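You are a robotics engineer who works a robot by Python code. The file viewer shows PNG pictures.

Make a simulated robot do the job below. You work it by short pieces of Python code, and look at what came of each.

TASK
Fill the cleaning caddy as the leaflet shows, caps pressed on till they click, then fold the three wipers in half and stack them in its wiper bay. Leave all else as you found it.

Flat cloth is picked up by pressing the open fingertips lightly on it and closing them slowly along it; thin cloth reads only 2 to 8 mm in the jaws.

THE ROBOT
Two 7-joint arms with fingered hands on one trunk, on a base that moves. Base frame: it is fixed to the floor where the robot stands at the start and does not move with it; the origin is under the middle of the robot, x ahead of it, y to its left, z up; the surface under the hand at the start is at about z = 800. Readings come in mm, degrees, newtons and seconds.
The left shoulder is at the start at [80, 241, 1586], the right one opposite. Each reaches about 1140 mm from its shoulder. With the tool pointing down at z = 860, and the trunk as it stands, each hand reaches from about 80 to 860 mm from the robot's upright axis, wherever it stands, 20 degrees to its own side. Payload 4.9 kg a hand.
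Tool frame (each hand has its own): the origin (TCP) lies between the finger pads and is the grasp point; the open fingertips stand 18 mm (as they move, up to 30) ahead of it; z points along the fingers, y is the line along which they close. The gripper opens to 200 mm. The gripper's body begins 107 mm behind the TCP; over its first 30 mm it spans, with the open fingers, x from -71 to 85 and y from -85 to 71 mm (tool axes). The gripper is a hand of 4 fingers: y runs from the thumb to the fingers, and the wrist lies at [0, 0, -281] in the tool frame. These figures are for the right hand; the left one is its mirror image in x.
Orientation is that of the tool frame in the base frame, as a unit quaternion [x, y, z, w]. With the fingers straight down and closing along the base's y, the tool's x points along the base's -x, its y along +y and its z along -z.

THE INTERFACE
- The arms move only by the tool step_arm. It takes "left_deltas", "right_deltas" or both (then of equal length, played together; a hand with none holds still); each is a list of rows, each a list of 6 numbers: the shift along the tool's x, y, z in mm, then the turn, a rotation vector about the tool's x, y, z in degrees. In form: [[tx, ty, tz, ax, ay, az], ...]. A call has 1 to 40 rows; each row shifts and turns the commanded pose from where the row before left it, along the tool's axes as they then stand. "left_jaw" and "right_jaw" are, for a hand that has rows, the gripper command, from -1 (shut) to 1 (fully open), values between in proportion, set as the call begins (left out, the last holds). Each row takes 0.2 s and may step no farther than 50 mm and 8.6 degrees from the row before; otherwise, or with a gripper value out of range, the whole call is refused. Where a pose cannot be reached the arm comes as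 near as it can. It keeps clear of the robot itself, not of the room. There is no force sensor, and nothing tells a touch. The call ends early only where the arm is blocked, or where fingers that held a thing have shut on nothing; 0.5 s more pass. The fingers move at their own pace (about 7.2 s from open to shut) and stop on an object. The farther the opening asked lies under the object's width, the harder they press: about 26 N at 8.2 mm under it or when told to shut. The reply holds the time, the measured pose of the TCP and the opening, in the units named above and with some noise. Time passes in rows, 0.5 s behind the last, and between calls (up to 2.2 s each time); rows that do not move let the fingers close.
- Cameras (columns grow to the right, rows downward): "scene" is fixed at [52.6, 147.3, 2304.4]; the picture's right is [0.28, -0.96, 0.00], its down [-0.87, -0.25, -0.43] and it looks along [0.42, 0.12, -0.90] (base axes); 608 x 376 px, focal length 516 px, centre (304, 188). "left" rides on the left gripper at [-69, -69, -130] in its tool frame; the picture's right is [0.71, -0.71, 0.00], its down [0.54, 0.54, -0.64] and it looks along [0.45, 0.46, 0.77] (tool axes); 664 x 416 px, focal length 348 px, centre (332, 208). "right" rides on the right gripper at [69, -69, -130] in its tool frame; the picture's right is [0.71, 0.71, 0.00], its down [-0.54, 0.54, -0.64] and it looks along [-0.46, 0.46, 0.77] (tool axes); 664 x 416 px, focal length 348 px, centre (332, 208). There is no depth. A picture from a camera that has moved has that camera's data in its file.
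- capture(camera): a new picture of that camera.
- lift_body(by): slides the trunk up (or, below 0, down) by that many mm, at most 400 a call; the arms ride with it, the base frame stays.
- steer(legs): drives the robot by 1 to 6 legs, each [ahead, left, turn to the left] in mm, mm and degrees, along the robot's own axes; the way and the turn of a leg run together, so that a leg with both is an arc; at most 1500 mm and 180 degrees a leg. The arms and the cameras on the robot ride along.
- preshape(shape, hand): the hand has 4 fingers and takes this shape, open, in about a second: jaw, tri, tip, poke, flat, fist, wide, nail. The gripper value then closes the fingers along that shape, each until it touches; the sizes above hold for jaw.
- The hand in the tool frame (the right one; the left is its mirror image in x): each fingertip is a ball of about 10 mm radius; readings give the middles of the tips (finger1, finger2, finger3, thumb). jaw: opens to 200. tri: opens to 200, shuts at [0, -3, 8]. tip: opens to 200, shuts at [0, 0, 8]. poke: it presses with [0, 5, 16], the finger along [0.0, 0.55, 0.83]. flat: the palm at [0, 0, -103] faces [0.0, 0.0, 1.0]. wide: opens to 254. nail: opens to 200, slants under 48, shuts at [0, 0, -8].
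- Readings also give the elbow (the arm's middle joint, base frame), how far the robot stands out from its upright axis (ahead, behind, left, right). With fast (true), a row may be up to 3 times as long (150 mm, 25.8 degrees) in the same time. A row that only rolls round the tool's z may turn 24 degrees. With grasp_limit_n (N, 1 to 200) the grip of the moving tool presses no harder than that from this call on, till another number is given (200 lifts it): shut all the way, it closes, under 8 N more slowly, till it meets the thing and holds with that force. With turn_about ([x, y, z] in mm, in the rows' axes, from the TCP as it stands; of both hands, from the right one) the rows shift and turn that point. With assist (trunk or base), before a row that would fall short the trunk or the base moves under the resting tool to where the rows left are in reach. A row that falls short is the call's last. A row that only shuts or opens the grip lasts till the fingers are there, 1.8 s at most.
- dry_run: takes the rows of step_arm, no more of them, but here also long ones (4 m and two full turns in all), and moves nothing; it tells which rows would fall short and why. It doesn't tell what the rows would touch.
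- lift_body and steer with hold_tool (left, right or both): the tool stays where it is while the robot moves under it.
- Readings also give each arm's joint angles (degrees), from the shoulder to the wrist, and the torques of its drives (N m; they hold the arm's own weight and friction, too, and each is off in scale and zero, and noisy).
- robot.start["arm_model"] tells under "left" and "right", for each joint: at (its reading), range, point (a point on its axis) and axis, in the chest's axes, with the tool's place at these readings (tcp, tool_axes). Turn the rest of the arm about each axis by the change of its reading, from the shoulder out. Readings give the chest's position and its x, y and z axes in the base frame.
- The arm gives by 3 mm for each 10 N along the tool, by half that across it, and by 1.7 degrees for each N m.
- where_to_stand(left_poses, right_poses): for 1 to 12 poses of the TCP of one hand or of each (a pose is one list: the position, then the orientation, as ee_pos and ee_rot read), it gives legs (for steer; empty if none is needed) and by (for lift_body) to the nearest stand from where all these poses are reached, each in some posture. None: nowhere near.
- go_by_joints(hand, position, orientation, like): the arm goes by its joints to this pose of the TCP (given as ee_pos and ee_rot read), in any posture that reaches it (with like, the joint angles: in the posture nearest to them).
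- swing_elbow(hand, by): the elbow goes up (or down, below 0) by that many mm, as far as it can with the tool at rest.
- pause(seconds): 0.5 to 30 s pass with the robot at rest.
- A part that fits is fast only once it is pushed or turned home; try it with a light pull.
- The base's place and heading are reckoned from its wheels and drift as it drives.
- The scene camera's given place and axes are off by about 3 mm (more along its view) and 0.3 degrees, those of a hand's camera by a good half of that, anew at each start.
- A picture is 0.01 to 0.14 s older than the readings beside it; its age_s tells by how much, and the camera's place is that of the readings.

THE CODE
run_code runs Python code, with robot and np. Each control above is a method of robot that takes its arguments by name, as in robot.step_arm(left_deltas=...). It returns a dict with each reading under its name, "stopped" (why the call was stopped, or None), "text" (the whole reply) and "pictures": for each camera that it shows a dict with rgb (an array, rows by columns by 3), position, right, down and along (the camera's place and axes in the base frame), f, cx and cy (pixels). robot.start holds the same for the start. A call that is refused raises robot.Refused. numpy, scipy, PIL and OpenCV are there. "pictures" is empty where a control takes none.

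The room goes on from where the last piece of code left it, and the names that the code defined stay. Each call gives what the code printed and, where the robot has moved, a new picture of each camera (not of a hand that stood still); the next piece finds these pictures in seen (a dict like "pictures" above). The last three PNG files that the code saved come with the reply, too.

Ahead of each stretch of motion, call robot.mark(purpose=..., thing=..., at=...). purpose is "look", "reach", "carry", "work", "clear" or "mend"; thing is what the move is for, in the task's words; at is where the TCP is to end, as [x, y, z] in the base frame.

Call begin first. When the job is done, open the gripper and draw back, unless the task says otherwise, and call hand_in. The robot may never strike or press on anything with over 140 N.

Request:
begin()

```text
The code runs in /workdir/runs/start0.
clock: 0.0
left_ee_pos: [337.8, 481.2, 995.6]
left_ee_rot: [0.0, 1.0, -0.001, 0.0]
left_finger_gap: 199.9
left_shape: jaw
left_fingertips: [[-110.0, -0.1, 8.5], [0.3, 109.6, 7.4], [110.1, -0.4, 7.8], [-0.7, -110.0, 8.2]]
left_joint angles: [-51.5, -44.9, 60.4, 126.0, 38.2, -97.6, 96.3]
left_joint torques: [1.0, -13.24, 10.22, 10.83, -0.1, 0.21, 0.34]
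left_elbow: [-79.0, 499.0, 1255.0]
right_ee_pos: [578.2, 102.4, 1061.2]
right_ee_rot: [0.0, 1.0, -0.001, -0.001]
right_finger_gap: 199.9
right_shape: jaw
right_fingertips: [[109.3, 0.5, 8.5], [0.1, 108.4, 8.5], [-108.4, -0.2, 8.3], [0.6, -109.5, 7.8]]
right_joint angles: [14.2, 50.9, -82.2, 93.9, 51.0, -98.5, -16.0]
right_joint torques: [0.51, 25.52, 13.12, 7.29, 0.34, -0.74, -0.1]
right_elbow: [430.0, -287.0, 1308.0]
trunk travel left (down, up): [-604.0, 236.0]
robot x, y, heading: [-0.7, 0.5, 0.1]
stands out: [700.0, 300.0, 600.0, 360.0]
chest position: [4.4, 2.9, 1586.0]
chest axes: [[1.0, -0.0002, -0.0028], [0.0001, 1.0, -0.0018], [0.0028, 0.0018, 1.0]]
at 0 s; pictures: scene, right, left
```

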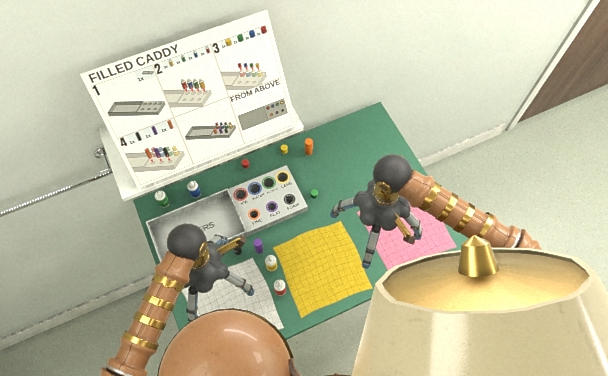

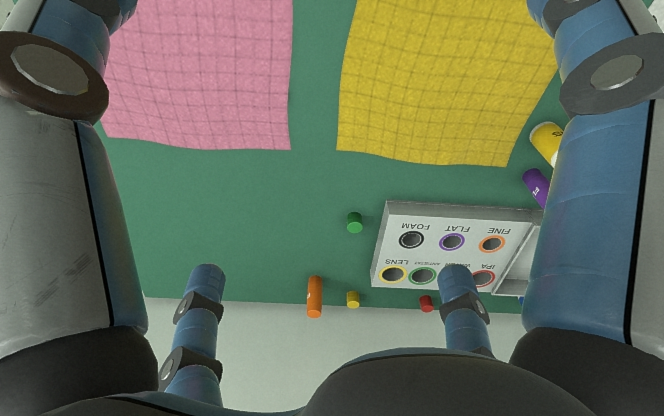

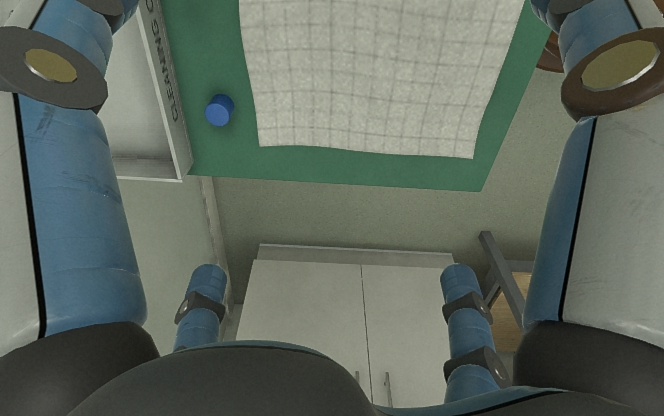

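```python
from PIL import Image
import json
print(robot.start.keys())
P=robot.start['pictures']
for k,v in P.items():
    print(k,{a:(b if a!='rgb' else b.shape) for a,b in v.items()})
def up(p,box,s,name):
    im=Image.fromarray(p['rgb'] if isinstance(p,dict) else p).crop(box)
    im=im.resize((int(im.width*s),int(im.height*s)),Image.LANCZOS); im.save(name); return im
up(P['scene'],(70,0,320,200),5,'a.png')
up(P['scene'],(130,120,350,340),5,'b.png')
up(P['right'],(280,100,620,340),4,'c.png')
print(robot.start['arm_model'])
print([m for m in dir(robot) if not m.startswith('_')])
```

```text
dict_keys(['stopped', 'text', 'clock', 'left_ee_pos', 'left_ee_rot', 'left_finger_gap', 'left_shape', 'left_fingertips', 'left_joint angles', 'left_joint torques', 'left_elbow', 'right_ee_pos', 'right_ee_rot', 'right_finger_gap', 'right_shape', 'right_fingertips', 'right_joint angles', 'right_joint torques', 'right_elbow', 'trunk travel left (down, up)', 'robot x, y, heading', 'stands out', 'chest position', 'chest axes', 'pictures', 'arm_model'])
scene {'position': array([  52.6,  147.3, 2304.4]), 'right': array([ 0.2751, -0.9614,  0.    ]), 'down': array([-0.8671, -0.2482, -0.4318]), 'along': array([ 0.4152,  0.1188, -0.902 ]), 'f': 516.5, 'cx': 304.0, 'cy': 188.0, 'age_s': 0.025, 'rgb': (376, 608, 3)}
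right {'position': array([ 508.6,   34.7, 1190.3]), 'right': array([-7.076e-01,  7.067e-01,  6.000e-04]), 'down': array([0.542 , 0.5422, 0.6421]), 'along': array([ 0.4534,  0.4547, -0.7667]), 'f': 348.5, 'cx': 332.0, 'cy': 208.0, 'age_s': 0.025, 'rgb': (416, 664, 3)}
left {'position': array([ 405.7,  412.1, 1126.6]), 'right': array([-0.7065, -0.7077,  0.0008]), 'down': array([-0.5419,  0.5416,  0.6427]), 'along': array([-0.4553,  0.4536, -0.7661]), 'f': 348.5, 'cx': 332.0, 'cy': 208.0, 'age_s': 0.036, 'rgb': (416, 664, 3)}
{'left': {'at': [-51.45, -44.88, 60.38, 126.04, 38.19, -97.62, 96.25], 'range': [[-107.0, 107.0], [-66.0, 124.0], [-147.0, 147.0], [2.0, 147.0], [-164.0, 164.0], [-115.0, 115.0], [-172.0, 172.0]], 'point': [[75.3, 237.8, 111.1], [75.6, 238.0, 0.8], [16.8, 312.2, -94.3], [-83.0, 496.5, -330.5], [54.3, 507.2, -344.5], [330.7, 476.8, -305.9], [331.1, 477.0, -375.9]], 'axis': [[-0.0028, -0.0018, 1.0], [-0.7821, -0.6232, -0.0033], [0.4377, -0.5532, 0.7088], [-0.001, -0.7886, -0.6149], [-0.9846, 0.1084, -0.1374], [-0.109, -0.994, -0.0031], [-0.0051, -0.0026, 1.0]], 'slides': [False, False, False, False, False, False, False], 'tcp': [332.2, 477.5, -586.6], 'tool_axes': [[-1.0, 0.0001, -0.0051], [0.0001, 1.0, 0.0026], [0.0051, 0.0026, -1.0]]}, 'right': {'at': [14.15, 50.9, -82.18, 93.9, 50.97, -98.45, -16.03], 'range': [[-107.0, 107.0], [-66.0, 124.0], [-147.0, 147.0], [2.0, 147.0], [-164.0, 164.0], [-115.0, 115.0], [-172.0, 172.0]], 'point': [[75.3, -244.1, 110.2], [75.6, -243.9, -0.1], [176.8, -269.2, -84.5], [426.3, -289.3, -276.9], [494.5, -168.9, -282.7], [571.1, 97.8, -240.3], [571.4, 98.0, -310.3]], 'axis': [[0.0028, 0.0018, -1.0], [-0.2445, -0.9696, -0.0025], [0.7542, -0.1886, -0.629], [0.5705, -0.2861, 0.7699], [0.273, 0.9501, 0.1507], [0.961, -0.2766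, 0.003], [0.0039, 0.0028, -1.0]], 'slides': [False, False, False, False, False, False, False], 'tcp': [572.2, 98.5, -521.0], 'tool_axes': [[-1.0, 0.0005, -0.0039], [0.0005, 1.0, 0.0028], [0.0039, 0.0028, -1.0]]}}
['Refused', 'start']
at 0 s; pictures: a.png, b.png, c.png
```

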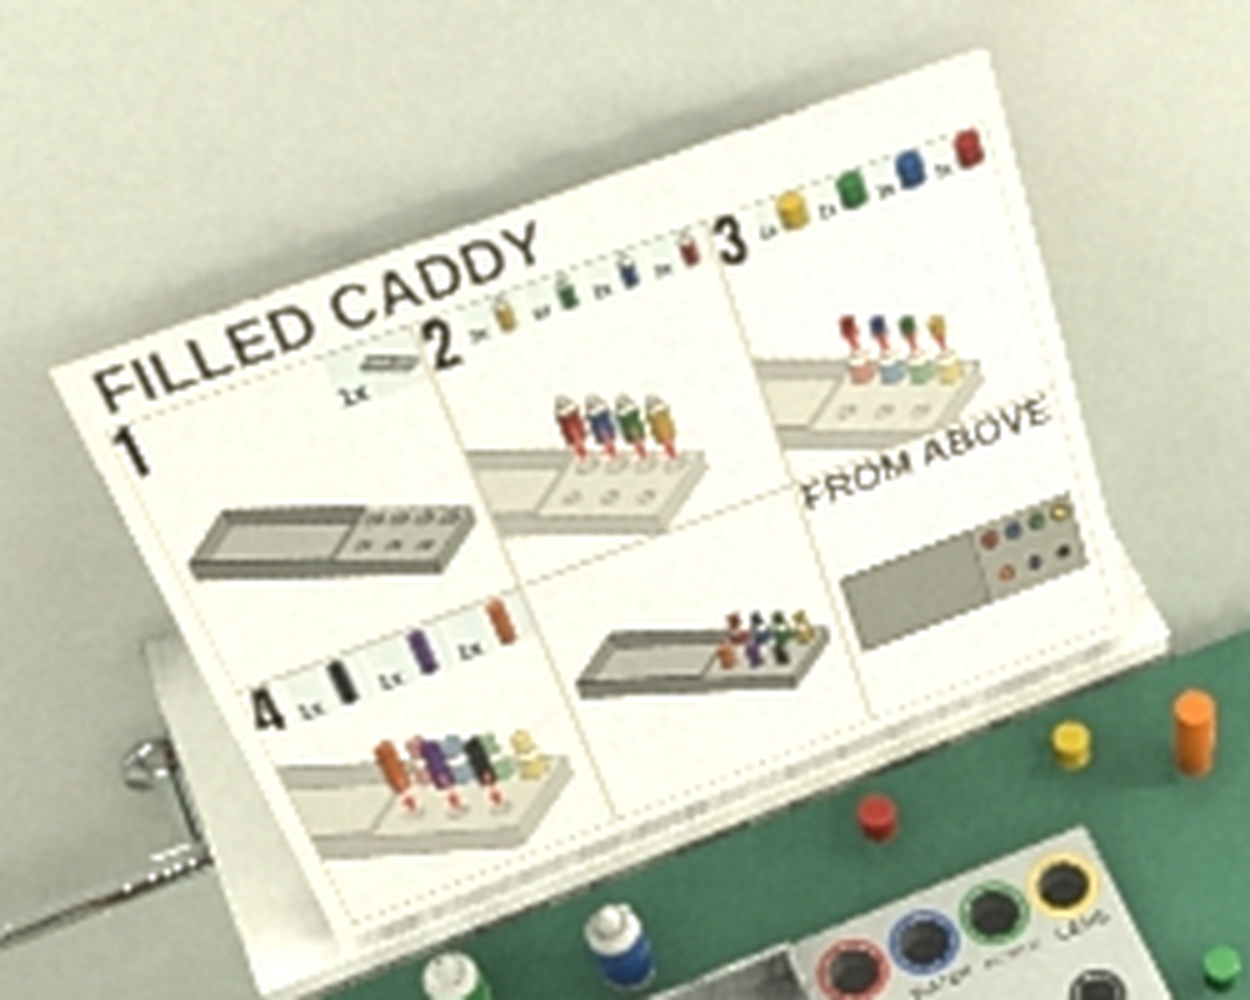

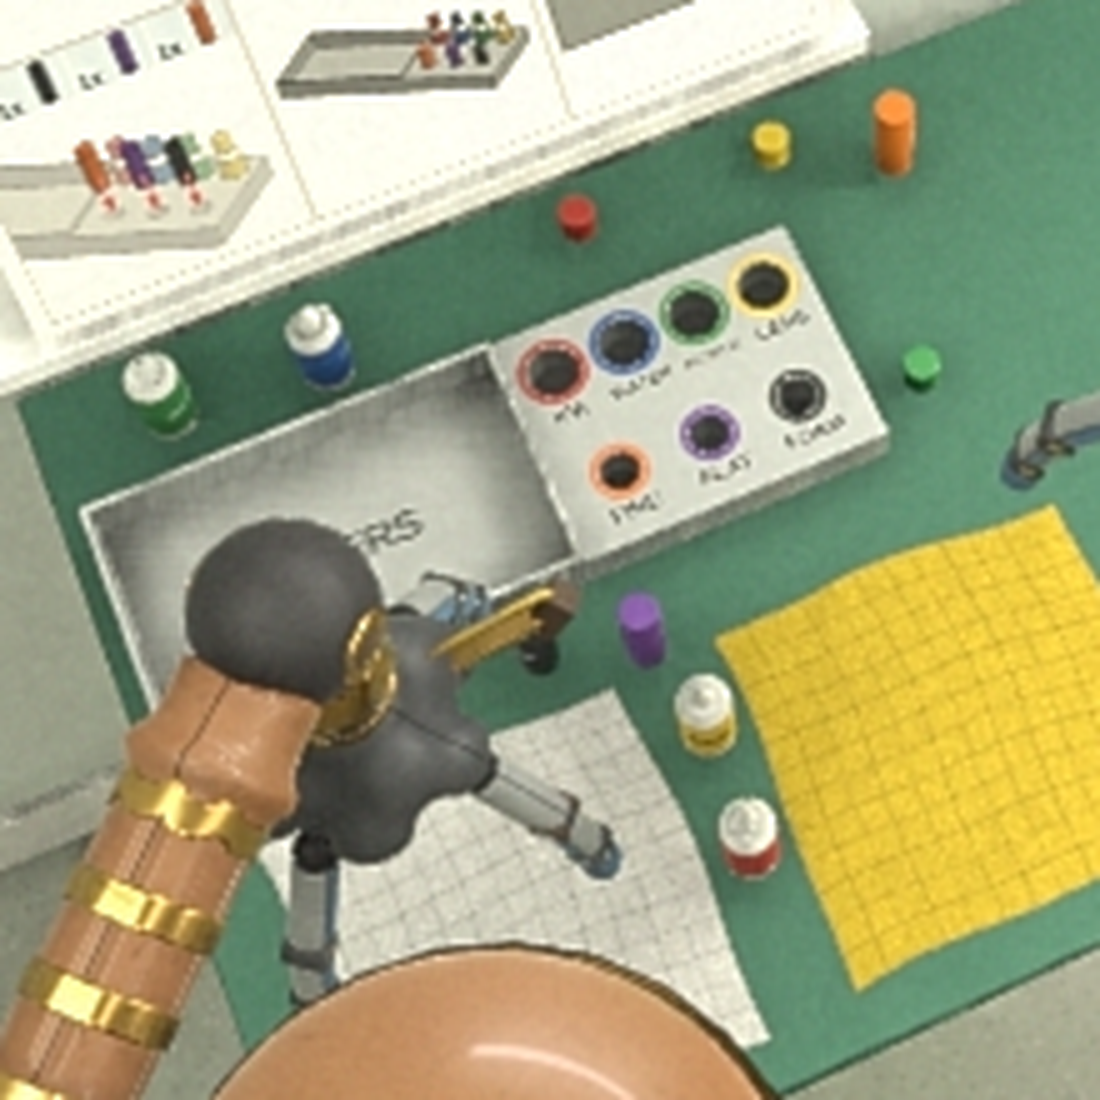

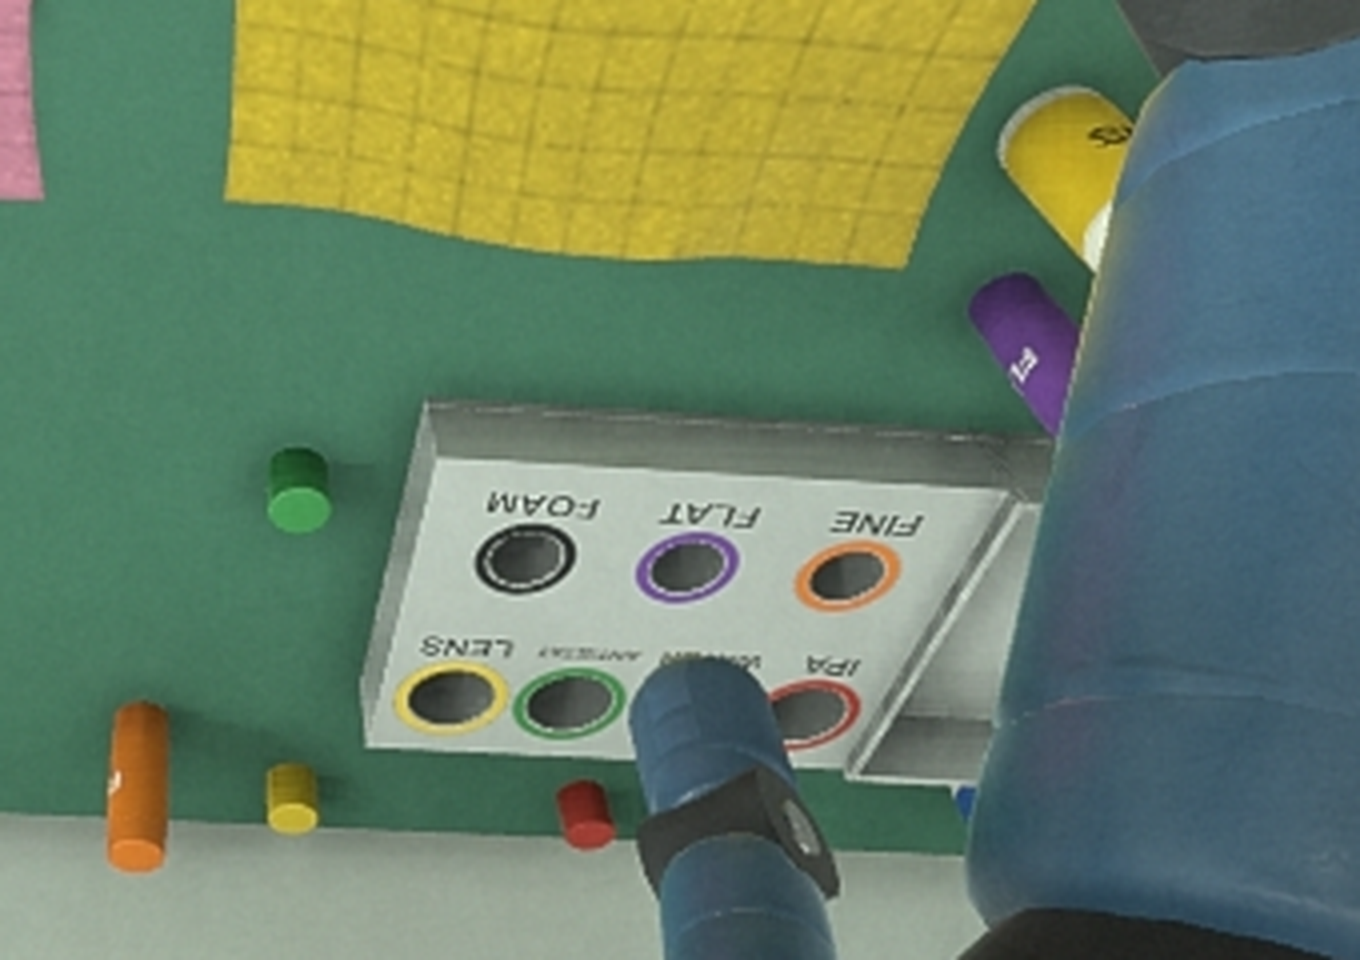

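```python
import cv2
from scipy.spatial.transform import Rotation as Rot
def cap(cam,n=6):
    ims=[]
    for i in range(n):
        r=robot.capture(camera=cam); p=r['pictures'][cam]; ims.append(p['rgb'].astype(float))
    q=dict(p); q['rgb']=np.clip(np.mean(ims,0),0,255).astype(np.uint8); q['rd']=r
    return q
def ray(p,u,v):
    d=np.array(p['along'])+np.array(p['right'])*(u-p['cx'])/p['f']+np.array(p['down'])*(v-p['cy'])/p['f']
    return np.array(p['position'],float),d/np.linalg.norm(d)
def bp(p,u,v,z):
    o,d=ray(p,u,v); return o+d*(z-o[2])/d[2]
def pj(p,X):
    X=np.array(X,float)-np.array(p['position']); w=X@np.array(p['along'])
    return np.stack([p['cx']+p['f']*(X@np.array(p['right']))/w,p['cy']+p['f']*(X@np.array(p['down']))/w],-1)
def tri(obs):
    A=np.zeros((3,3));b=np.zeros(3)
    for p,u,v in obs:
        o,d=ray(p,u,v);M=np.eye(3)-np.outer(d,d);A+=M;b+=M@o
    X=np.linalg.solve(A,b)
    return X,[np.round(pj(p,X)-[u,v],1) for p,u,v in obs]
def ortho(p,x0,x1,y0,y1,z,s,name=None,grid=50):
    # picture: up = +x, left = +y
    xs=np.arange(x1,x0,-1/s); ys=np.arange(y1,y0,-1/s)
    X,Y=np.meshgrid(xs,ys,indexing='ij'); Pn=np.stack([X,Y,np.full_like(X,z)],-1)
    uv=pj(p,Pn).astype(np.float32)-0.5
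    im=cv2.remap(p['rgb'],uv[...,0],uv[...,1],cv2.INTER_CUBIC)
    im=np.ascontiguousarray(im)
    if grid:
        ov=im.copy()
        for x in np.arange(np.ceil(x0/grid)*grid,x1,grid):
            r=int((x1-x)*s); cv2.line(ov,(0,r),(im.shape[1],r),(255,255,255),1); cv2.putText(im,str(int(x)),(2,r-2),0,0.4,(255,0,0),1); cv2.putText(ov,str(int(x)),(2,r-2),0,0.4,(255,0,0),1)
        for y in np.arange(np.ceil(y0/grid)*grid,y1,grid):
            c=int((y1-y)*s); cv2.line(ov,(c,0),(c,im.shape[0]),(255,255,255),1); cv2.putText(im,str(int(y)),(c+2,12),0,0.4,(255,0,0),1); cv2.putText(ov,str(int(y)),(c+2,12),0,0.4,(255,0,0),1)
        im=cv2.addWeighted(im,0.7,ov,0.3,0)
    if name: Image.fromarray(im).save(name)
    return im
S0=cap('scene',10);R0=cap('right',8);L0=cap('left',8)
print(S0['rd']['text'])
ortho(S0,100,1100,-400,750,800,1.1,'a.png')
up(S0,(70,0,320,200),5,'b.png')
up(L0,(0,0,664,416),2,'c.png')
```

```text
taken
at 0 s; pictures: a.png, b.png, c.png
```

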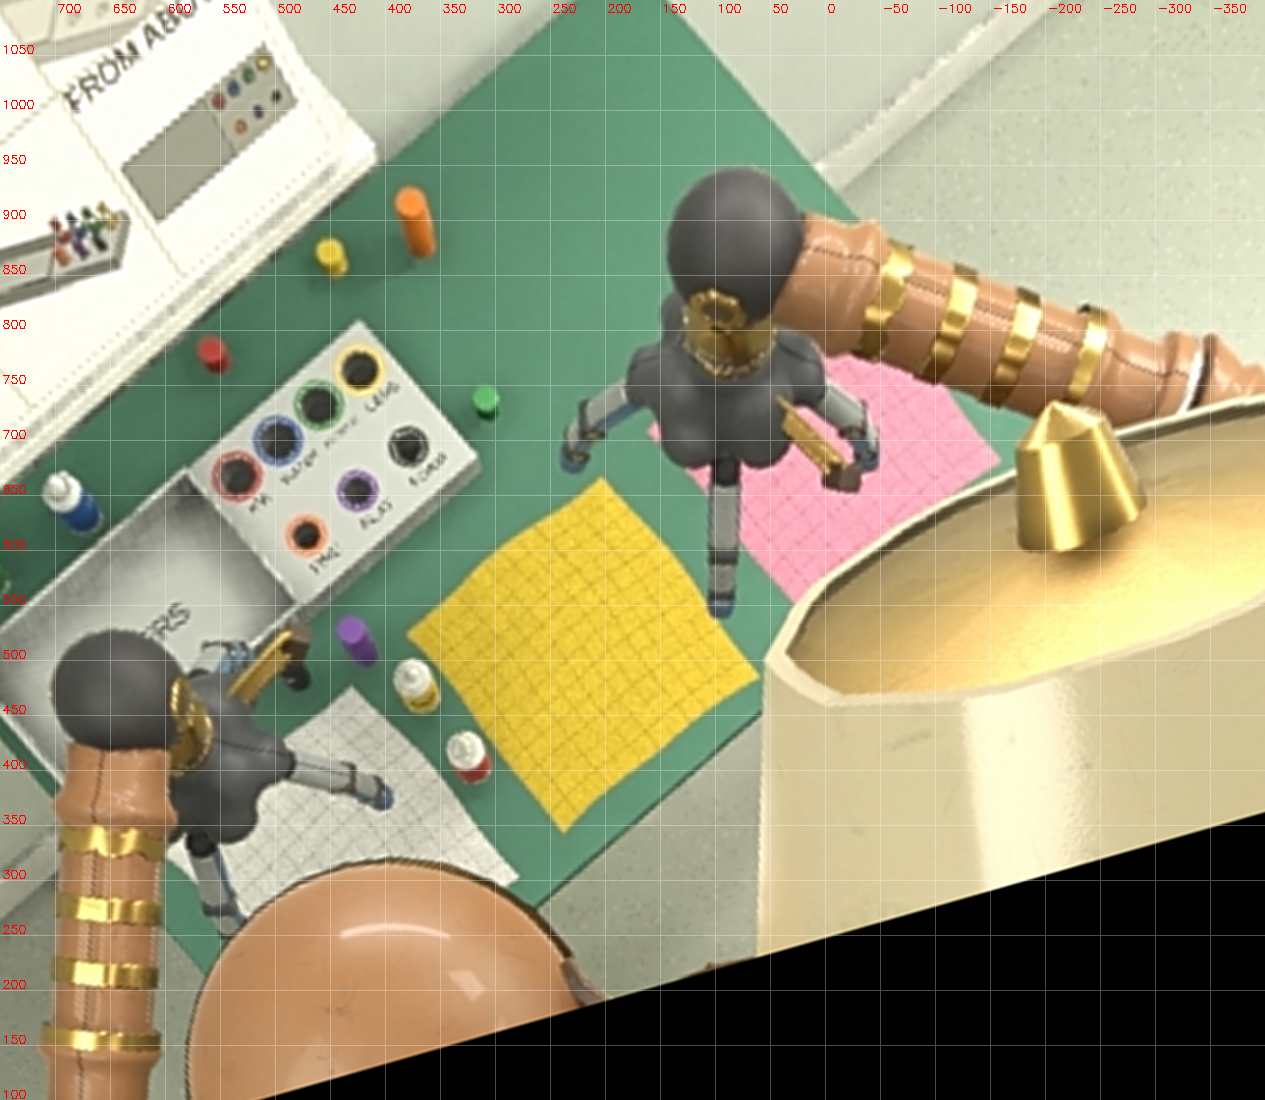

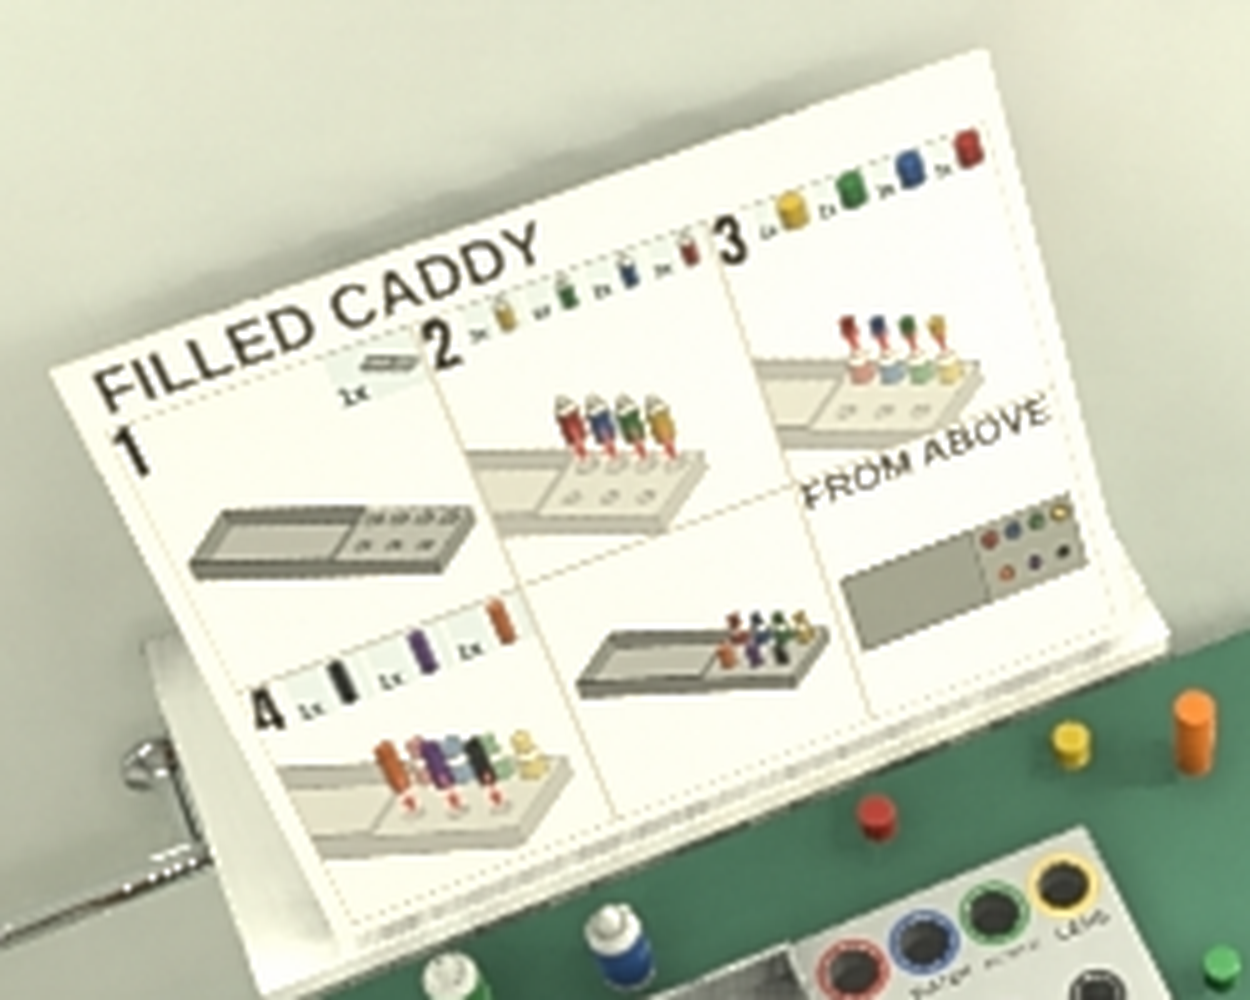

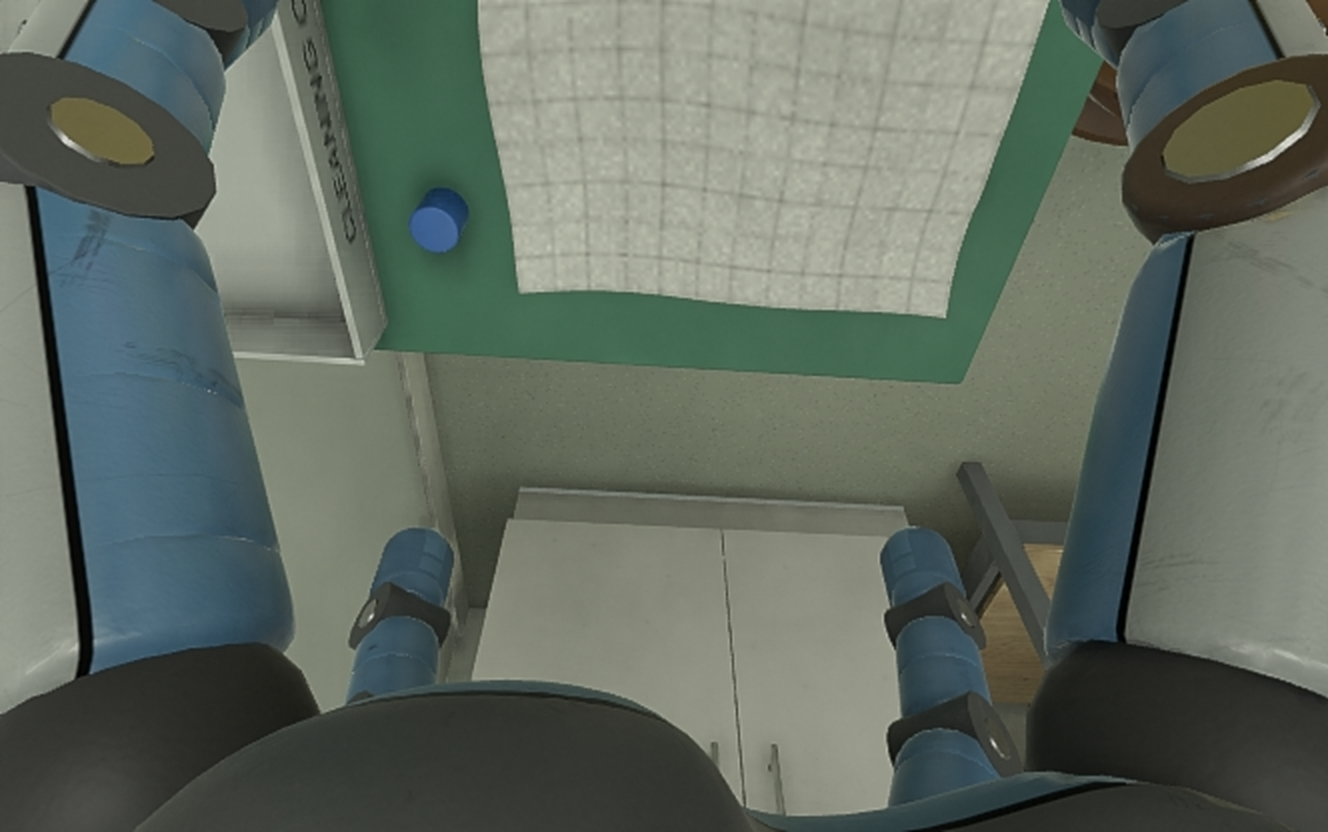

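```python
def sb(x,y): return (130+x/5,120+y/5)
def rc(x,y): return (280+x/4,100+y/4)
pts={'hY':((763,285),(451,698)),'hG':((693,313),(569,702)),'hK':((797,394),(525,558)),'hP':((710,432),(687,567)),'hO':((620,470),(847,575)),
'cFR_top':((889,432),(436,458)),'cBR_top':((781,226),(366,745)),'capG_top':((922,361),(299,508)),'capY_top':((771,137),(293,818)),'capR_top':((577,211),(589,833)),'tO_top':((895,107),(136,855)),
'wY_FR':((1053,506),(226,199)),'wY_FL':((716,638),(905,268))}
for k,(a,b) in pts.items():
    X,e=tri([(S0,*sb(*a)),(R0,*rc(*b))]); print(k,X.round(1),e)
for nm,uv,z in [('tab corner',(481,191),800),('tab edge',(190,175),800),('capB top',(218,114),825),('chair',(485,233),0),('cab',(260,244),0),('cab2',(452,253),0),('brown',(545,70),200),('wW1',(260,147),800),('wW2',(473,159),800)]:
    print(nm,bp(L0,*uv,z).round(0))
for nm,uv,z in [('tab BR',(381,102),800),('tab BL',(134,200),800),('tab front',(287,339),800),('tab front2',(370,300),800),('tab right',(456,248),800)]:
    print(nm,bp(S0,*uv,z).round(0))
```

```text
hY [751.9 418.4 827.5] [array([ 0.1, -0.2]), array([ 0.4, -0.3])]
hG [720.8 455.8 826.1] [array([ 0.1, -0.1]), array([ 0.2, -0.2])]
hK [683.9 375.7 826.7] [array([-0.,  0.]), array([-0.,  0.])]
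hP [643.5 420.  828.4] [array([ 0., -0.]), array([ 0., -0.])]
hO [604.  466.  828.1] [array([ 0. , -0.1]), array([ 0.1, -0.1])]
cFR_top [674.7 312.8 828.5] [array([ 0.1, -0.2]), array([ 0.3, -0.3])]
cBR_top [797.8 420.  824.9] [array([ 0.2, -0.3]), array([ 0.6, -0.4])]
capG_top [733.5 307.7 813.7] [array([-0.,  0.]), array([-0.,  0.])]
capY_top [864.7 447.6 815. ] [array([ 0.2, -0.2]), array([ 0.4, -0.3])]
capR_top [776.5 553.9 814.3] [array([ 0.1, -0.2]), array([ 0.3, -0.3])]
tO_top [881.1 367.1 864.1] [array([ 0.1, -0.1]), array([ 0.4, -0.2])]
wY_FR [668.4 203.7 794.4] [array([ 0. , -0.1]), array([ 0.2, -0.2])]
wY_FL [525.2 380.6 798.9] [array([ 0. , -0.1]), array([ 0., -0.])]
tab corner [106. 463. 800.]
tab edge [360. 685. 800.]
capB top [381. 585. 825.]
chair [-853.  697.    0.]
cab [-182. 1468.    0.]
cab2 [-862.  874.    0.]
brown [-205.  236.  200.]
wW1 [326. 600. 800.]
wW2 [152. 447. 800.]
tab BR [1141.  178.  800.]
tab BL [555. 856. 800.]
tab front [276. 261. 800.]
tab front2 [449.  60. 800.]
tab right [ 677. -158.  800.]
at 0 s; pictures: none, as the robot has not moved
```

```python
def enh(p,box,s,name,lo=0,hi=255):
    a=np.clip((p['rgb'].astype(float)-lo)/(hi-lo),0,1)*255
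    return up(a.astype(np.uint8),box,s,name)
enh(S0,(60,50,200,230),7,'a.png',140,255)
enh(S0,(230,0,400,170),7,'b.png',140,255)
enh(R0,(0,200,664,416),2,'c.png',60,190)
```

```text
at 0 s; pictures: a.png, b.png, c.png
```

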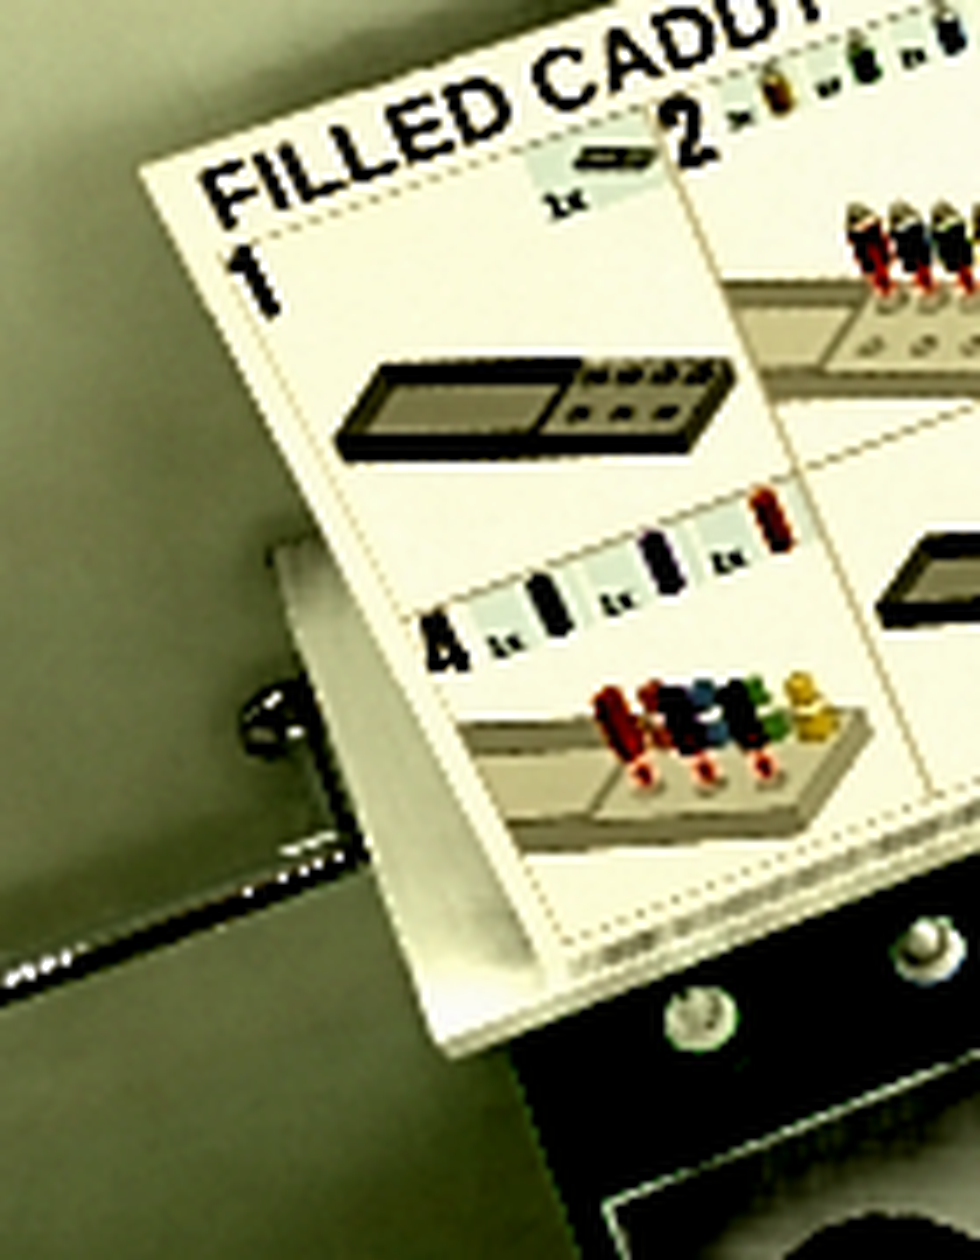

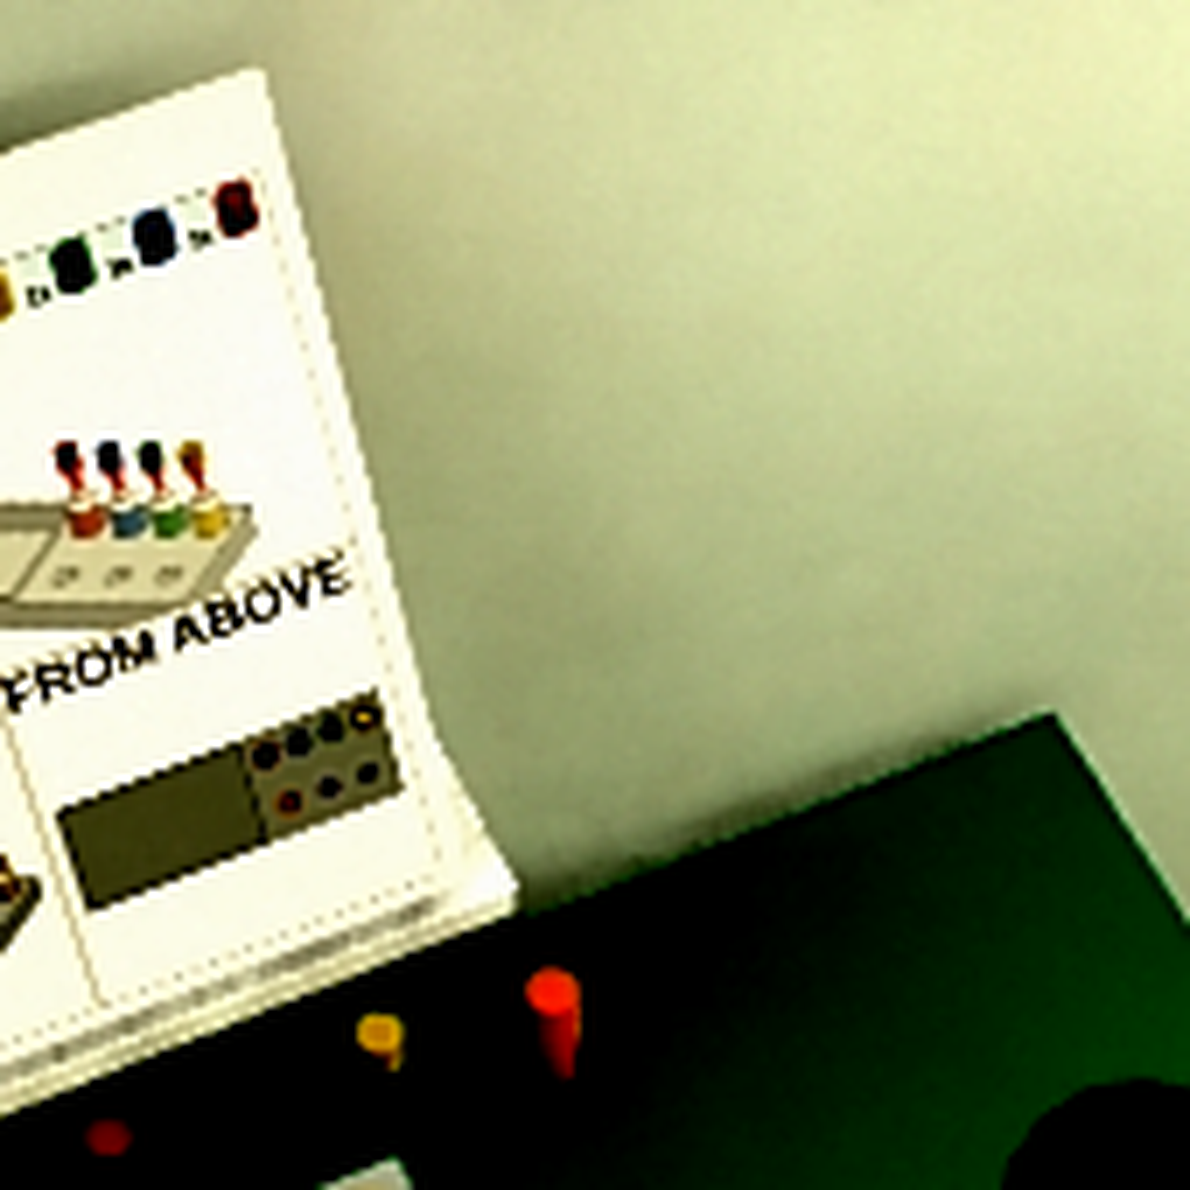

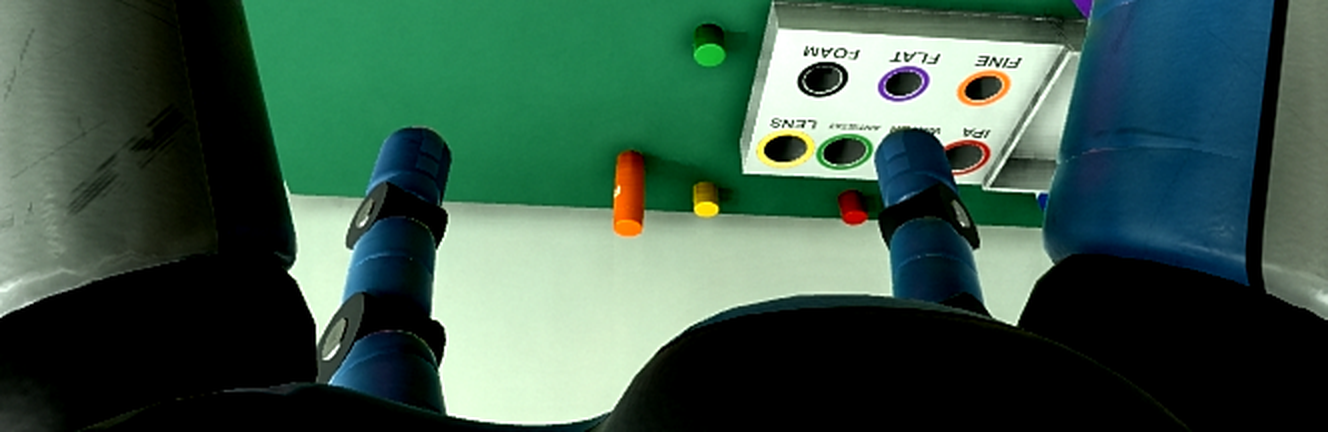

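```python
TH=np.radians(40.7)
EA=np.array([np.cos(TH),np.sin(TH),0]);EL=np.array([-np.sin(TH),np.cos(TH),0]);EZ=np.array([0,0,1.])
RT=np.stack([EA,EL,EZ],1)   # table -> base
def T(X): return np.array(X,float)@RT
def B(t): return RT@np.array(t,float)
def bpa(p,u,v,a):
    o,d=ray(p,u,v); return o+d*(a-o@EA)/(d@EA)
for uv in [(450,157),(500,140)]: print('skirt',T(bp(S0,*uv,0)).round(0))
for uv in [(201,177),(221,262),(212,177),(228,262)]: print('skirt L',T(bp(L0,*uv,0)).round(0),T(bp(L0,*uv,80)).round(0))
up(S0,(400,110,560,200),7,'a.png')
for aw in (990,1010,1030):
    X=bpa(S0,60+275/7,50+548/7,aw); z=X[2]
    print(aw,'back-left',T(X).round(0),'front-left',T(bp(S0,60+440/7,50+1045/7,z)).round(0),'front-right',T(bp(S0,230+519/7,885/7,z)).round(0))
    print('  leaf BL',T(bp(S0,60+550/7,50+995/7,z)).round(0),'BR',T(bp(S0,230+470/7,885/7,z)).round(0))
    print('  TL',T(bpa(S0,60+138/7,50+168/7,aw-10)).round(0),'TR',T(bpa(S0,230+262/7,66/7,aw-10)).round(0))
for k,(a,b) in pts.items():
    X,e=tri([(S0,*sb(*a)),(R0,*rc(*b))]); print(k,T(X).round(1))
for k,uv,z in [('bG',(168,430),795),('bB',(328,372),795),('bY',(708,735),795),('bR',(752,855),795),('tP',(648,650),795),('tK',(540,657),795),('hR',(552,372),827),('hB',(624,343),827),('bayBL',(82,510),827),('bayBR',(489,346),827),('bayFR',(578,562),827)]:
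    print(k,T(bp(S0,*sb(*uv),z)).round(0))
print('capB',T(bp(L0,218,114,815)))
```

```text
skirt [  986. -1133.     0.]
skirt [  964. -1421.     0.]
skirt L [1028.  870.    0.] [996. 812.  80.]
skirt L [1014. 1371.    0.] [ 983. 1277.   80.]
skirt L [985. 867.   0.] [956. 809.  80.]
skirt L [ 981. 1369.    0.] [ 952. 1275.   80.]
990 back-left [ 990.  255. 1190.] front-left [ 773.  256. 1190.] front-right [ 778. -219. 1190.]
  leaf BL [ 776.  217. 1190.] BR [ 785. -203. 1190.]
  TL [ 980.  223. 1402.] TR [ 980. -218. 1403.]
1010 back-left [1010.  259. 1163.] front-left [ 788.  260. 1163.] front-right [ 793. -226. 1163.]
  leaf BL [ 791.  220. 1163.] BR [ 801. -209. 1163.]
  TL [1000.  227. 1381.] TR [1000. -225. 1382.]
1030 back-left [1030.  263. 1137.] front-left [ 803.  264. 1137.] front-right [ 808. -233. 1137.]
  leaf BL [ 806.  223. 1137.] BR [ 816. -216. 1137.]
  TL [1020.  230. 1359.] TR [1020. -232. 1361.]
hY [ 842.9 -173.2  827.5]
hG [ 843.7 -124.5  826.1]
hK [ 763.5 -161.2  826.7]
hP [ 761.8 -101.2  828.4]
hO [761.7 -40.6 828.1]
cFR_top [ 715.5 -202.8  828.5]
cBR_top [ 878.7 -201.8  824.9]
capG_top [ 756.8 -245.   813.7]
capY_top [ 947.4 -224.5  815. ]
capR_top [949.9 -86.5 814.3]
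tO_top [ 907.4 -296.2  864.1]
wY_FR [ 639.6 -281.5  794.4]
wY_FL [646.4 -53.9 798.9]
bG [922. 208. 795.]
bB [918. 102. 795.]
bY [593. -26. 795.]
bR [515. -20. 795.]
tP [658. -13. 795.]
tK [681.  48. 795.]
hR [842. -27. 827.]
hB [842. -76. 827.]
bayBL [876. 270. 827.]
bayBR [876.   2. 827.]
bayFR [717.   6. 827.]
capB [673.24056331 200.24550987 815.        ]
at 0 s; pictures: a.png
```

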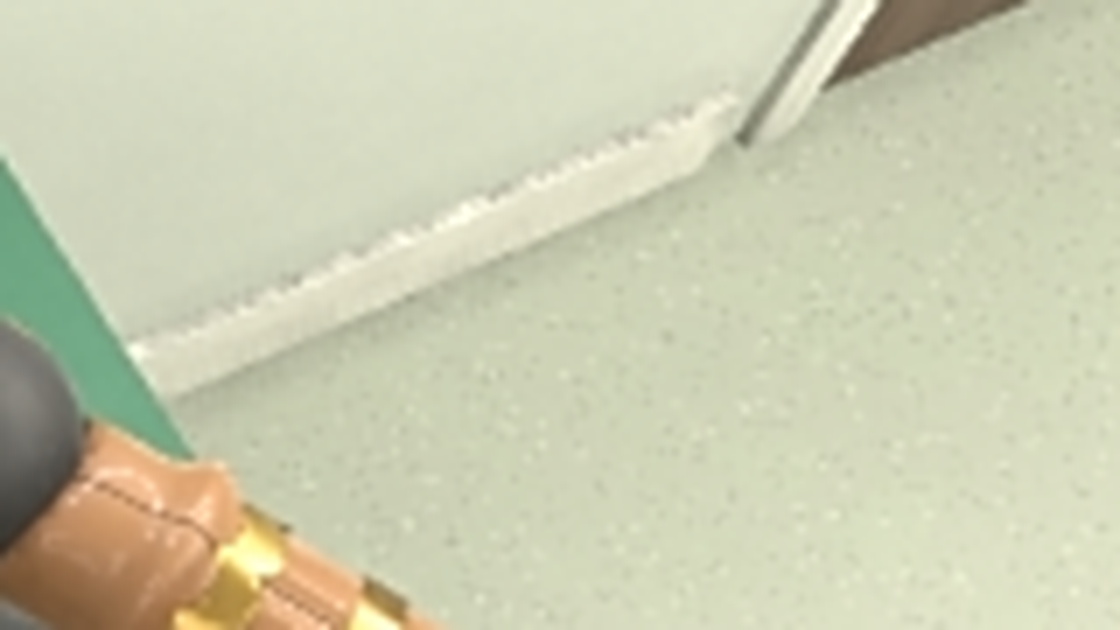

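```python
ST={'r':robot.start}
def pose(h,r=None):
    r=r or ST['r']; return T(r[h+'_ee_pos']), RT.T@Rot.from_quat(r[h+'_ee_rot']).as_matrix()
def ori(h,tilt,cam,az=0):
    R0_=np.diag([-1.,1,-1]); f0=-135 if h=='right' else -45
    R=Rot.from_euler('z',cam-f0,degrees=True).as_matrix()@R0_
    a=np.radians(az)
    return Rot.from_rotvec(np.array([np.sin(a),-np.cos(a),0])*np.radians(tilt)).as_matrix()@R
def show(r=None,hs=('left','right')):
    r=r or ST['r']
    print('clock',r['clock'],'stopped',r['stopped'],'chest z',r['chest position'][2])
    for h in hs:
        p,R=pose(h,r)
        s=f"{h}: p {p.round(1)} zax {R[:,2].round(3)} gap {r[h+'_finger_gap']} wrist {(p-281*R[:,2]).round(0)} elbow {T(r[h+'_elbow']).round(0)} q {r[h+'_joint angles']}"
        if h in CMD: s+=f" | err {(p-CMD[h][0]).round(1)} rot {np.degrees(Rot.from_matrix(R@CMD[h][1].T).as_rotvec()).round(1)}"
        print(s)
CMD={}
robot.mark(purpose='reach',thing='yellow bottle (face the table)',at=[372,454,1061])
r=robot.steer(legs=[[0,0,40.6]]); ST['r']=r
print(r['text']); show()
```

```text
clock: 2.1
left_ee_pos: [-46.6, 586.1, 995.5]
left_ee_rot: [-0.339, 0.941, -0.002, 0.001]
left_finger_gap: 199.9
left_shape: jaw
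left_fingertips: [[-110.0, -0.1, 8.5], [0.3, 109.6, 7.4], [110.1, -0.4, 7.8], [-0.7, -110.0, 8.2]]
left_joint angles: [-51.5, -44.8, 60.4, 126.0, 38.3, -97.6, 96.2]
left_joint torques: [0.24, -12.87, 10.08, 11.17, -0.18, 0.06, 0.39]
left_elbow: [-379.0, 334.0, 1254.0]
right_ee_pos: [379.8, 447.8, 1061.4]
right_ee_rot: [-0.339, 0.941, -0.003, 0.0]
right_finger_gap: 199.9
right_shape: jaw
right_fingertips: [[109.3, 0.5, 8.5], [0.1, 108.4, 8.5], [-108.4, -0.2, 8.3], [0.6, -109.5, 7.8]]
right_joint angles: [14.1, 51.0, -82.2, 93.8, 51.0, -98.6, -16.1]
right_joint torques: [1.49, 25.82, 13.15, 7.44, 0.25, -0.7, -0.17]
right_elbow: [514.0, 54.0, 1309.0]
trunk travel left (down, up): [-604.0, 236.0]
robot x, y, heading: [1.7, 1.1, 39.6]
stands out: [700.0, 300.0, 600.0, 360.0]
chest position: [0.5, 5.5, 1586.0]
chest axes: [[0.7701, 0.638, -0.0024], [-0.638, 0.7701, -0.0025], [0.0002, 0.0035, 1.0]]
clock 2.1 stopped None chest z 1586.0
left: p [346.9 474.7 995.5] zax [ 0.    -0.004 -1.   ] gap 199.9 wrist [ 347.  476. 1276.] elbow [ -70.  500. 1254.] q [-51.5, -44.8, 60.4, 126.0, 38.3, -97.6, 96.2]
right: p [ 579.9   91.8 1061.4] zax [-0.002 -0.006 -1.   ] gap 199.9 wrist [ 581.   93. 1342.] elbow [ 425. -294. 1309.] q [14.1, 51.0, -82.2, 93.8, 51.0, -98.6, -16.1]
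at 2 s; pictures: scene, right, left
```

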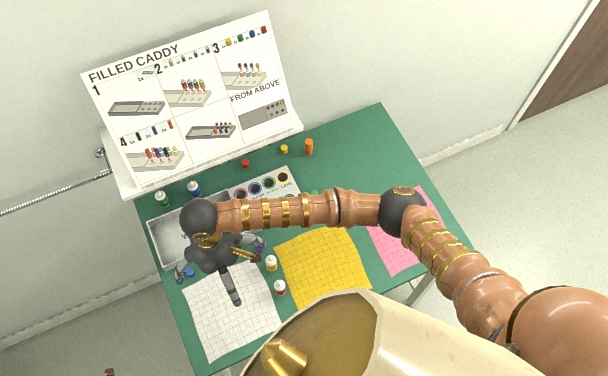

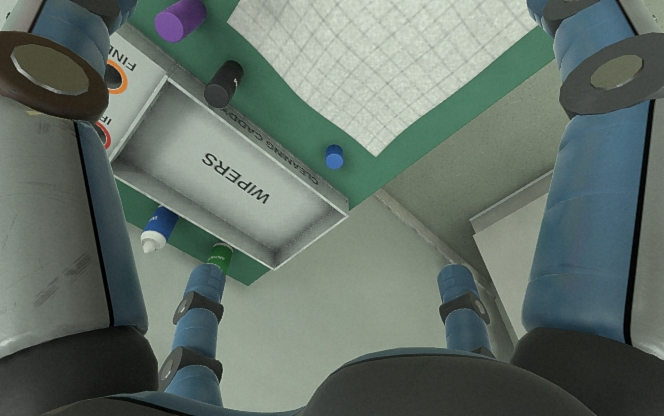

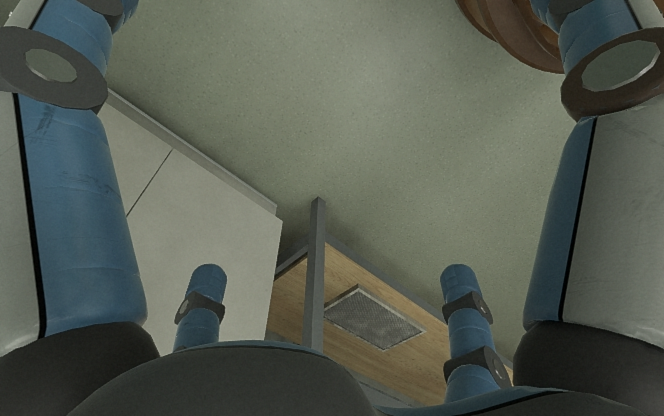

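```python
S1=cap('scene',6);R1=cap('right',6)
for h in ('left','right'): CMD[h]=pose(h)
from scipy.spatial.transform import Slerp
def plan(h,wps,v=36,w=6.5,blend=0.35,acc=0.34,start=None,vend=None,n=None):
    """wps: list of (p,R[,v]) in table frame. Smooth rows with ease in/out and rounded corners."""
    p0,R0_=start or CMD[h]
    Ps=[np.array(p0,float)];Rs=[R0_];Vs=[]
    for wp in wps:
        Ps.append(np.array(wp[0],float) if wp[0] is not None else Ps[-1]);Rs.append(wp[1] if wp[1] is not None else Rs[-1]);Vs.append(wp[2] if len(wp)>2 else v)
    seg=[max(np.linalg.norm(Ps[i+1]-Ps[i])/Vs[i],np.degrees(Rot.from_matrix(Rs[i].T@Rs[i+1]).magnitude())/w,1e-3) for i in range(len(wps))]
    ts=np.concatenate([[0],np.cumsum(seg)]);L=ts[-1]
    sl=Slerp(ts,Rot.from_matrix(np.array(Rs)));Pa=np.array(Ps)
    N=n or max(1,int(np.ceil(L+min(L,1/acc-1))))
    k=np.arange(N)+0.5; ramp=min(1/acc,N/2)
    sp=np.minimum(1,np.minimum((k+0.3)/ramp,(N-k+0.3)/ramp)); s=np.cumsum(sp)/sp.sum()*L
    out=[]
    for i,t in enumerate(s):
        t=min(t,L); hw=min(blend*2,t,L-t)
        tt=np.clip(t+np.linspace(-hw,hw,9),0,L)
        p=np.stack([np.interp(tt,ts,Pa[:,j]) for j in range(3)],1).mean(0)
        out.append((p,sl(tt).mean().as_matrix()))
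    return out
def rows(h,path,start=None):
    p,R=start or CMD[h]; o=[]
    for q,Q in path:
        o.append(list(map(float,np.concatenate([R.T@(q-p),np.degrees(Rot.from_matrix(R.T@Q).as_rotvec())])))); p,R=q,Q
    return o
def jaw(g): return float(np.clip(g/100-1,-1,1))
def go(right=None,left=None,rg=None,lg=None,lim=None,quiet=False,**kw):
    paths={h:x for h,x in (('right',right),('left',left)) if x is not None}
    N=max(len(x) for x in paths.values())
    for h in paths: paths[h]=list(paths[h])+[paths[h][-1]]*(N-len(paths[h]))
    for i0 in range(0,N,40):
        a=dict(kw)
        for h,x in paths.items(): a[h+'_deltas']=rows(h,x[i0:i0+40])
        if rg is not None: a['right_jaw']=jaw(rg)
        if lg is not None: a['left_jaw']=jaw(lg)
        if lim is not None: a['grasp_limit_n']=lim
        r=robot.step_arm(**a); ST['r']=r
        for h,x in paths.items(): CMD[h]=x[min(i0+39,N-1)]
        if r['stopped']:
            print('STOPPED',r['stopped']); print(r['text'][:600])
            for h in paths: CMD[h]=pose(h)
            break
    if not quiet: show(r,tuple(paths))
    return r
def dry(right=None,left=None):
    a={}
    N=max(len(x) for x in (right,left) if x is not None)
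    for h,x in (('right',right),('left',left)):
        if x is not None: a[h+'_deltas']=rows(h,list(x)+[x[-1]]*(N-len(x)))
    r=robot.dry_run(**a); print(r['text']); return r
def mark(purpose,thing,p): robot.mark(purpose=purpose,thing=thing,at=[float(x) for x in B(p).round(0)])
def hold(h,n=1): return [CMD[h]]*n
pa=plan('right',[((630,-10,1225),ori('right',25,180))])
print(len(pa)); d=dry(right=pa); print(d.keys())
up(R1,(60,0,400,300),3.5,'a.png')
```

```text
10
every row is in reach
right fingertips at the last pose, as now bent (base frame): [[384.0, 416.0, 1186.0], [490.0, 507.0, 1251.0], [590.0, 390.0, 1251.0], [484.0, 299.0, 1185.0]]
dict_keys(['stopped', 'text', 'every row is in reach', 'right fingertips at the last pose, as now bent (base frame)', 'pictures'])
at 2 s; pictures: scene, a.png
```

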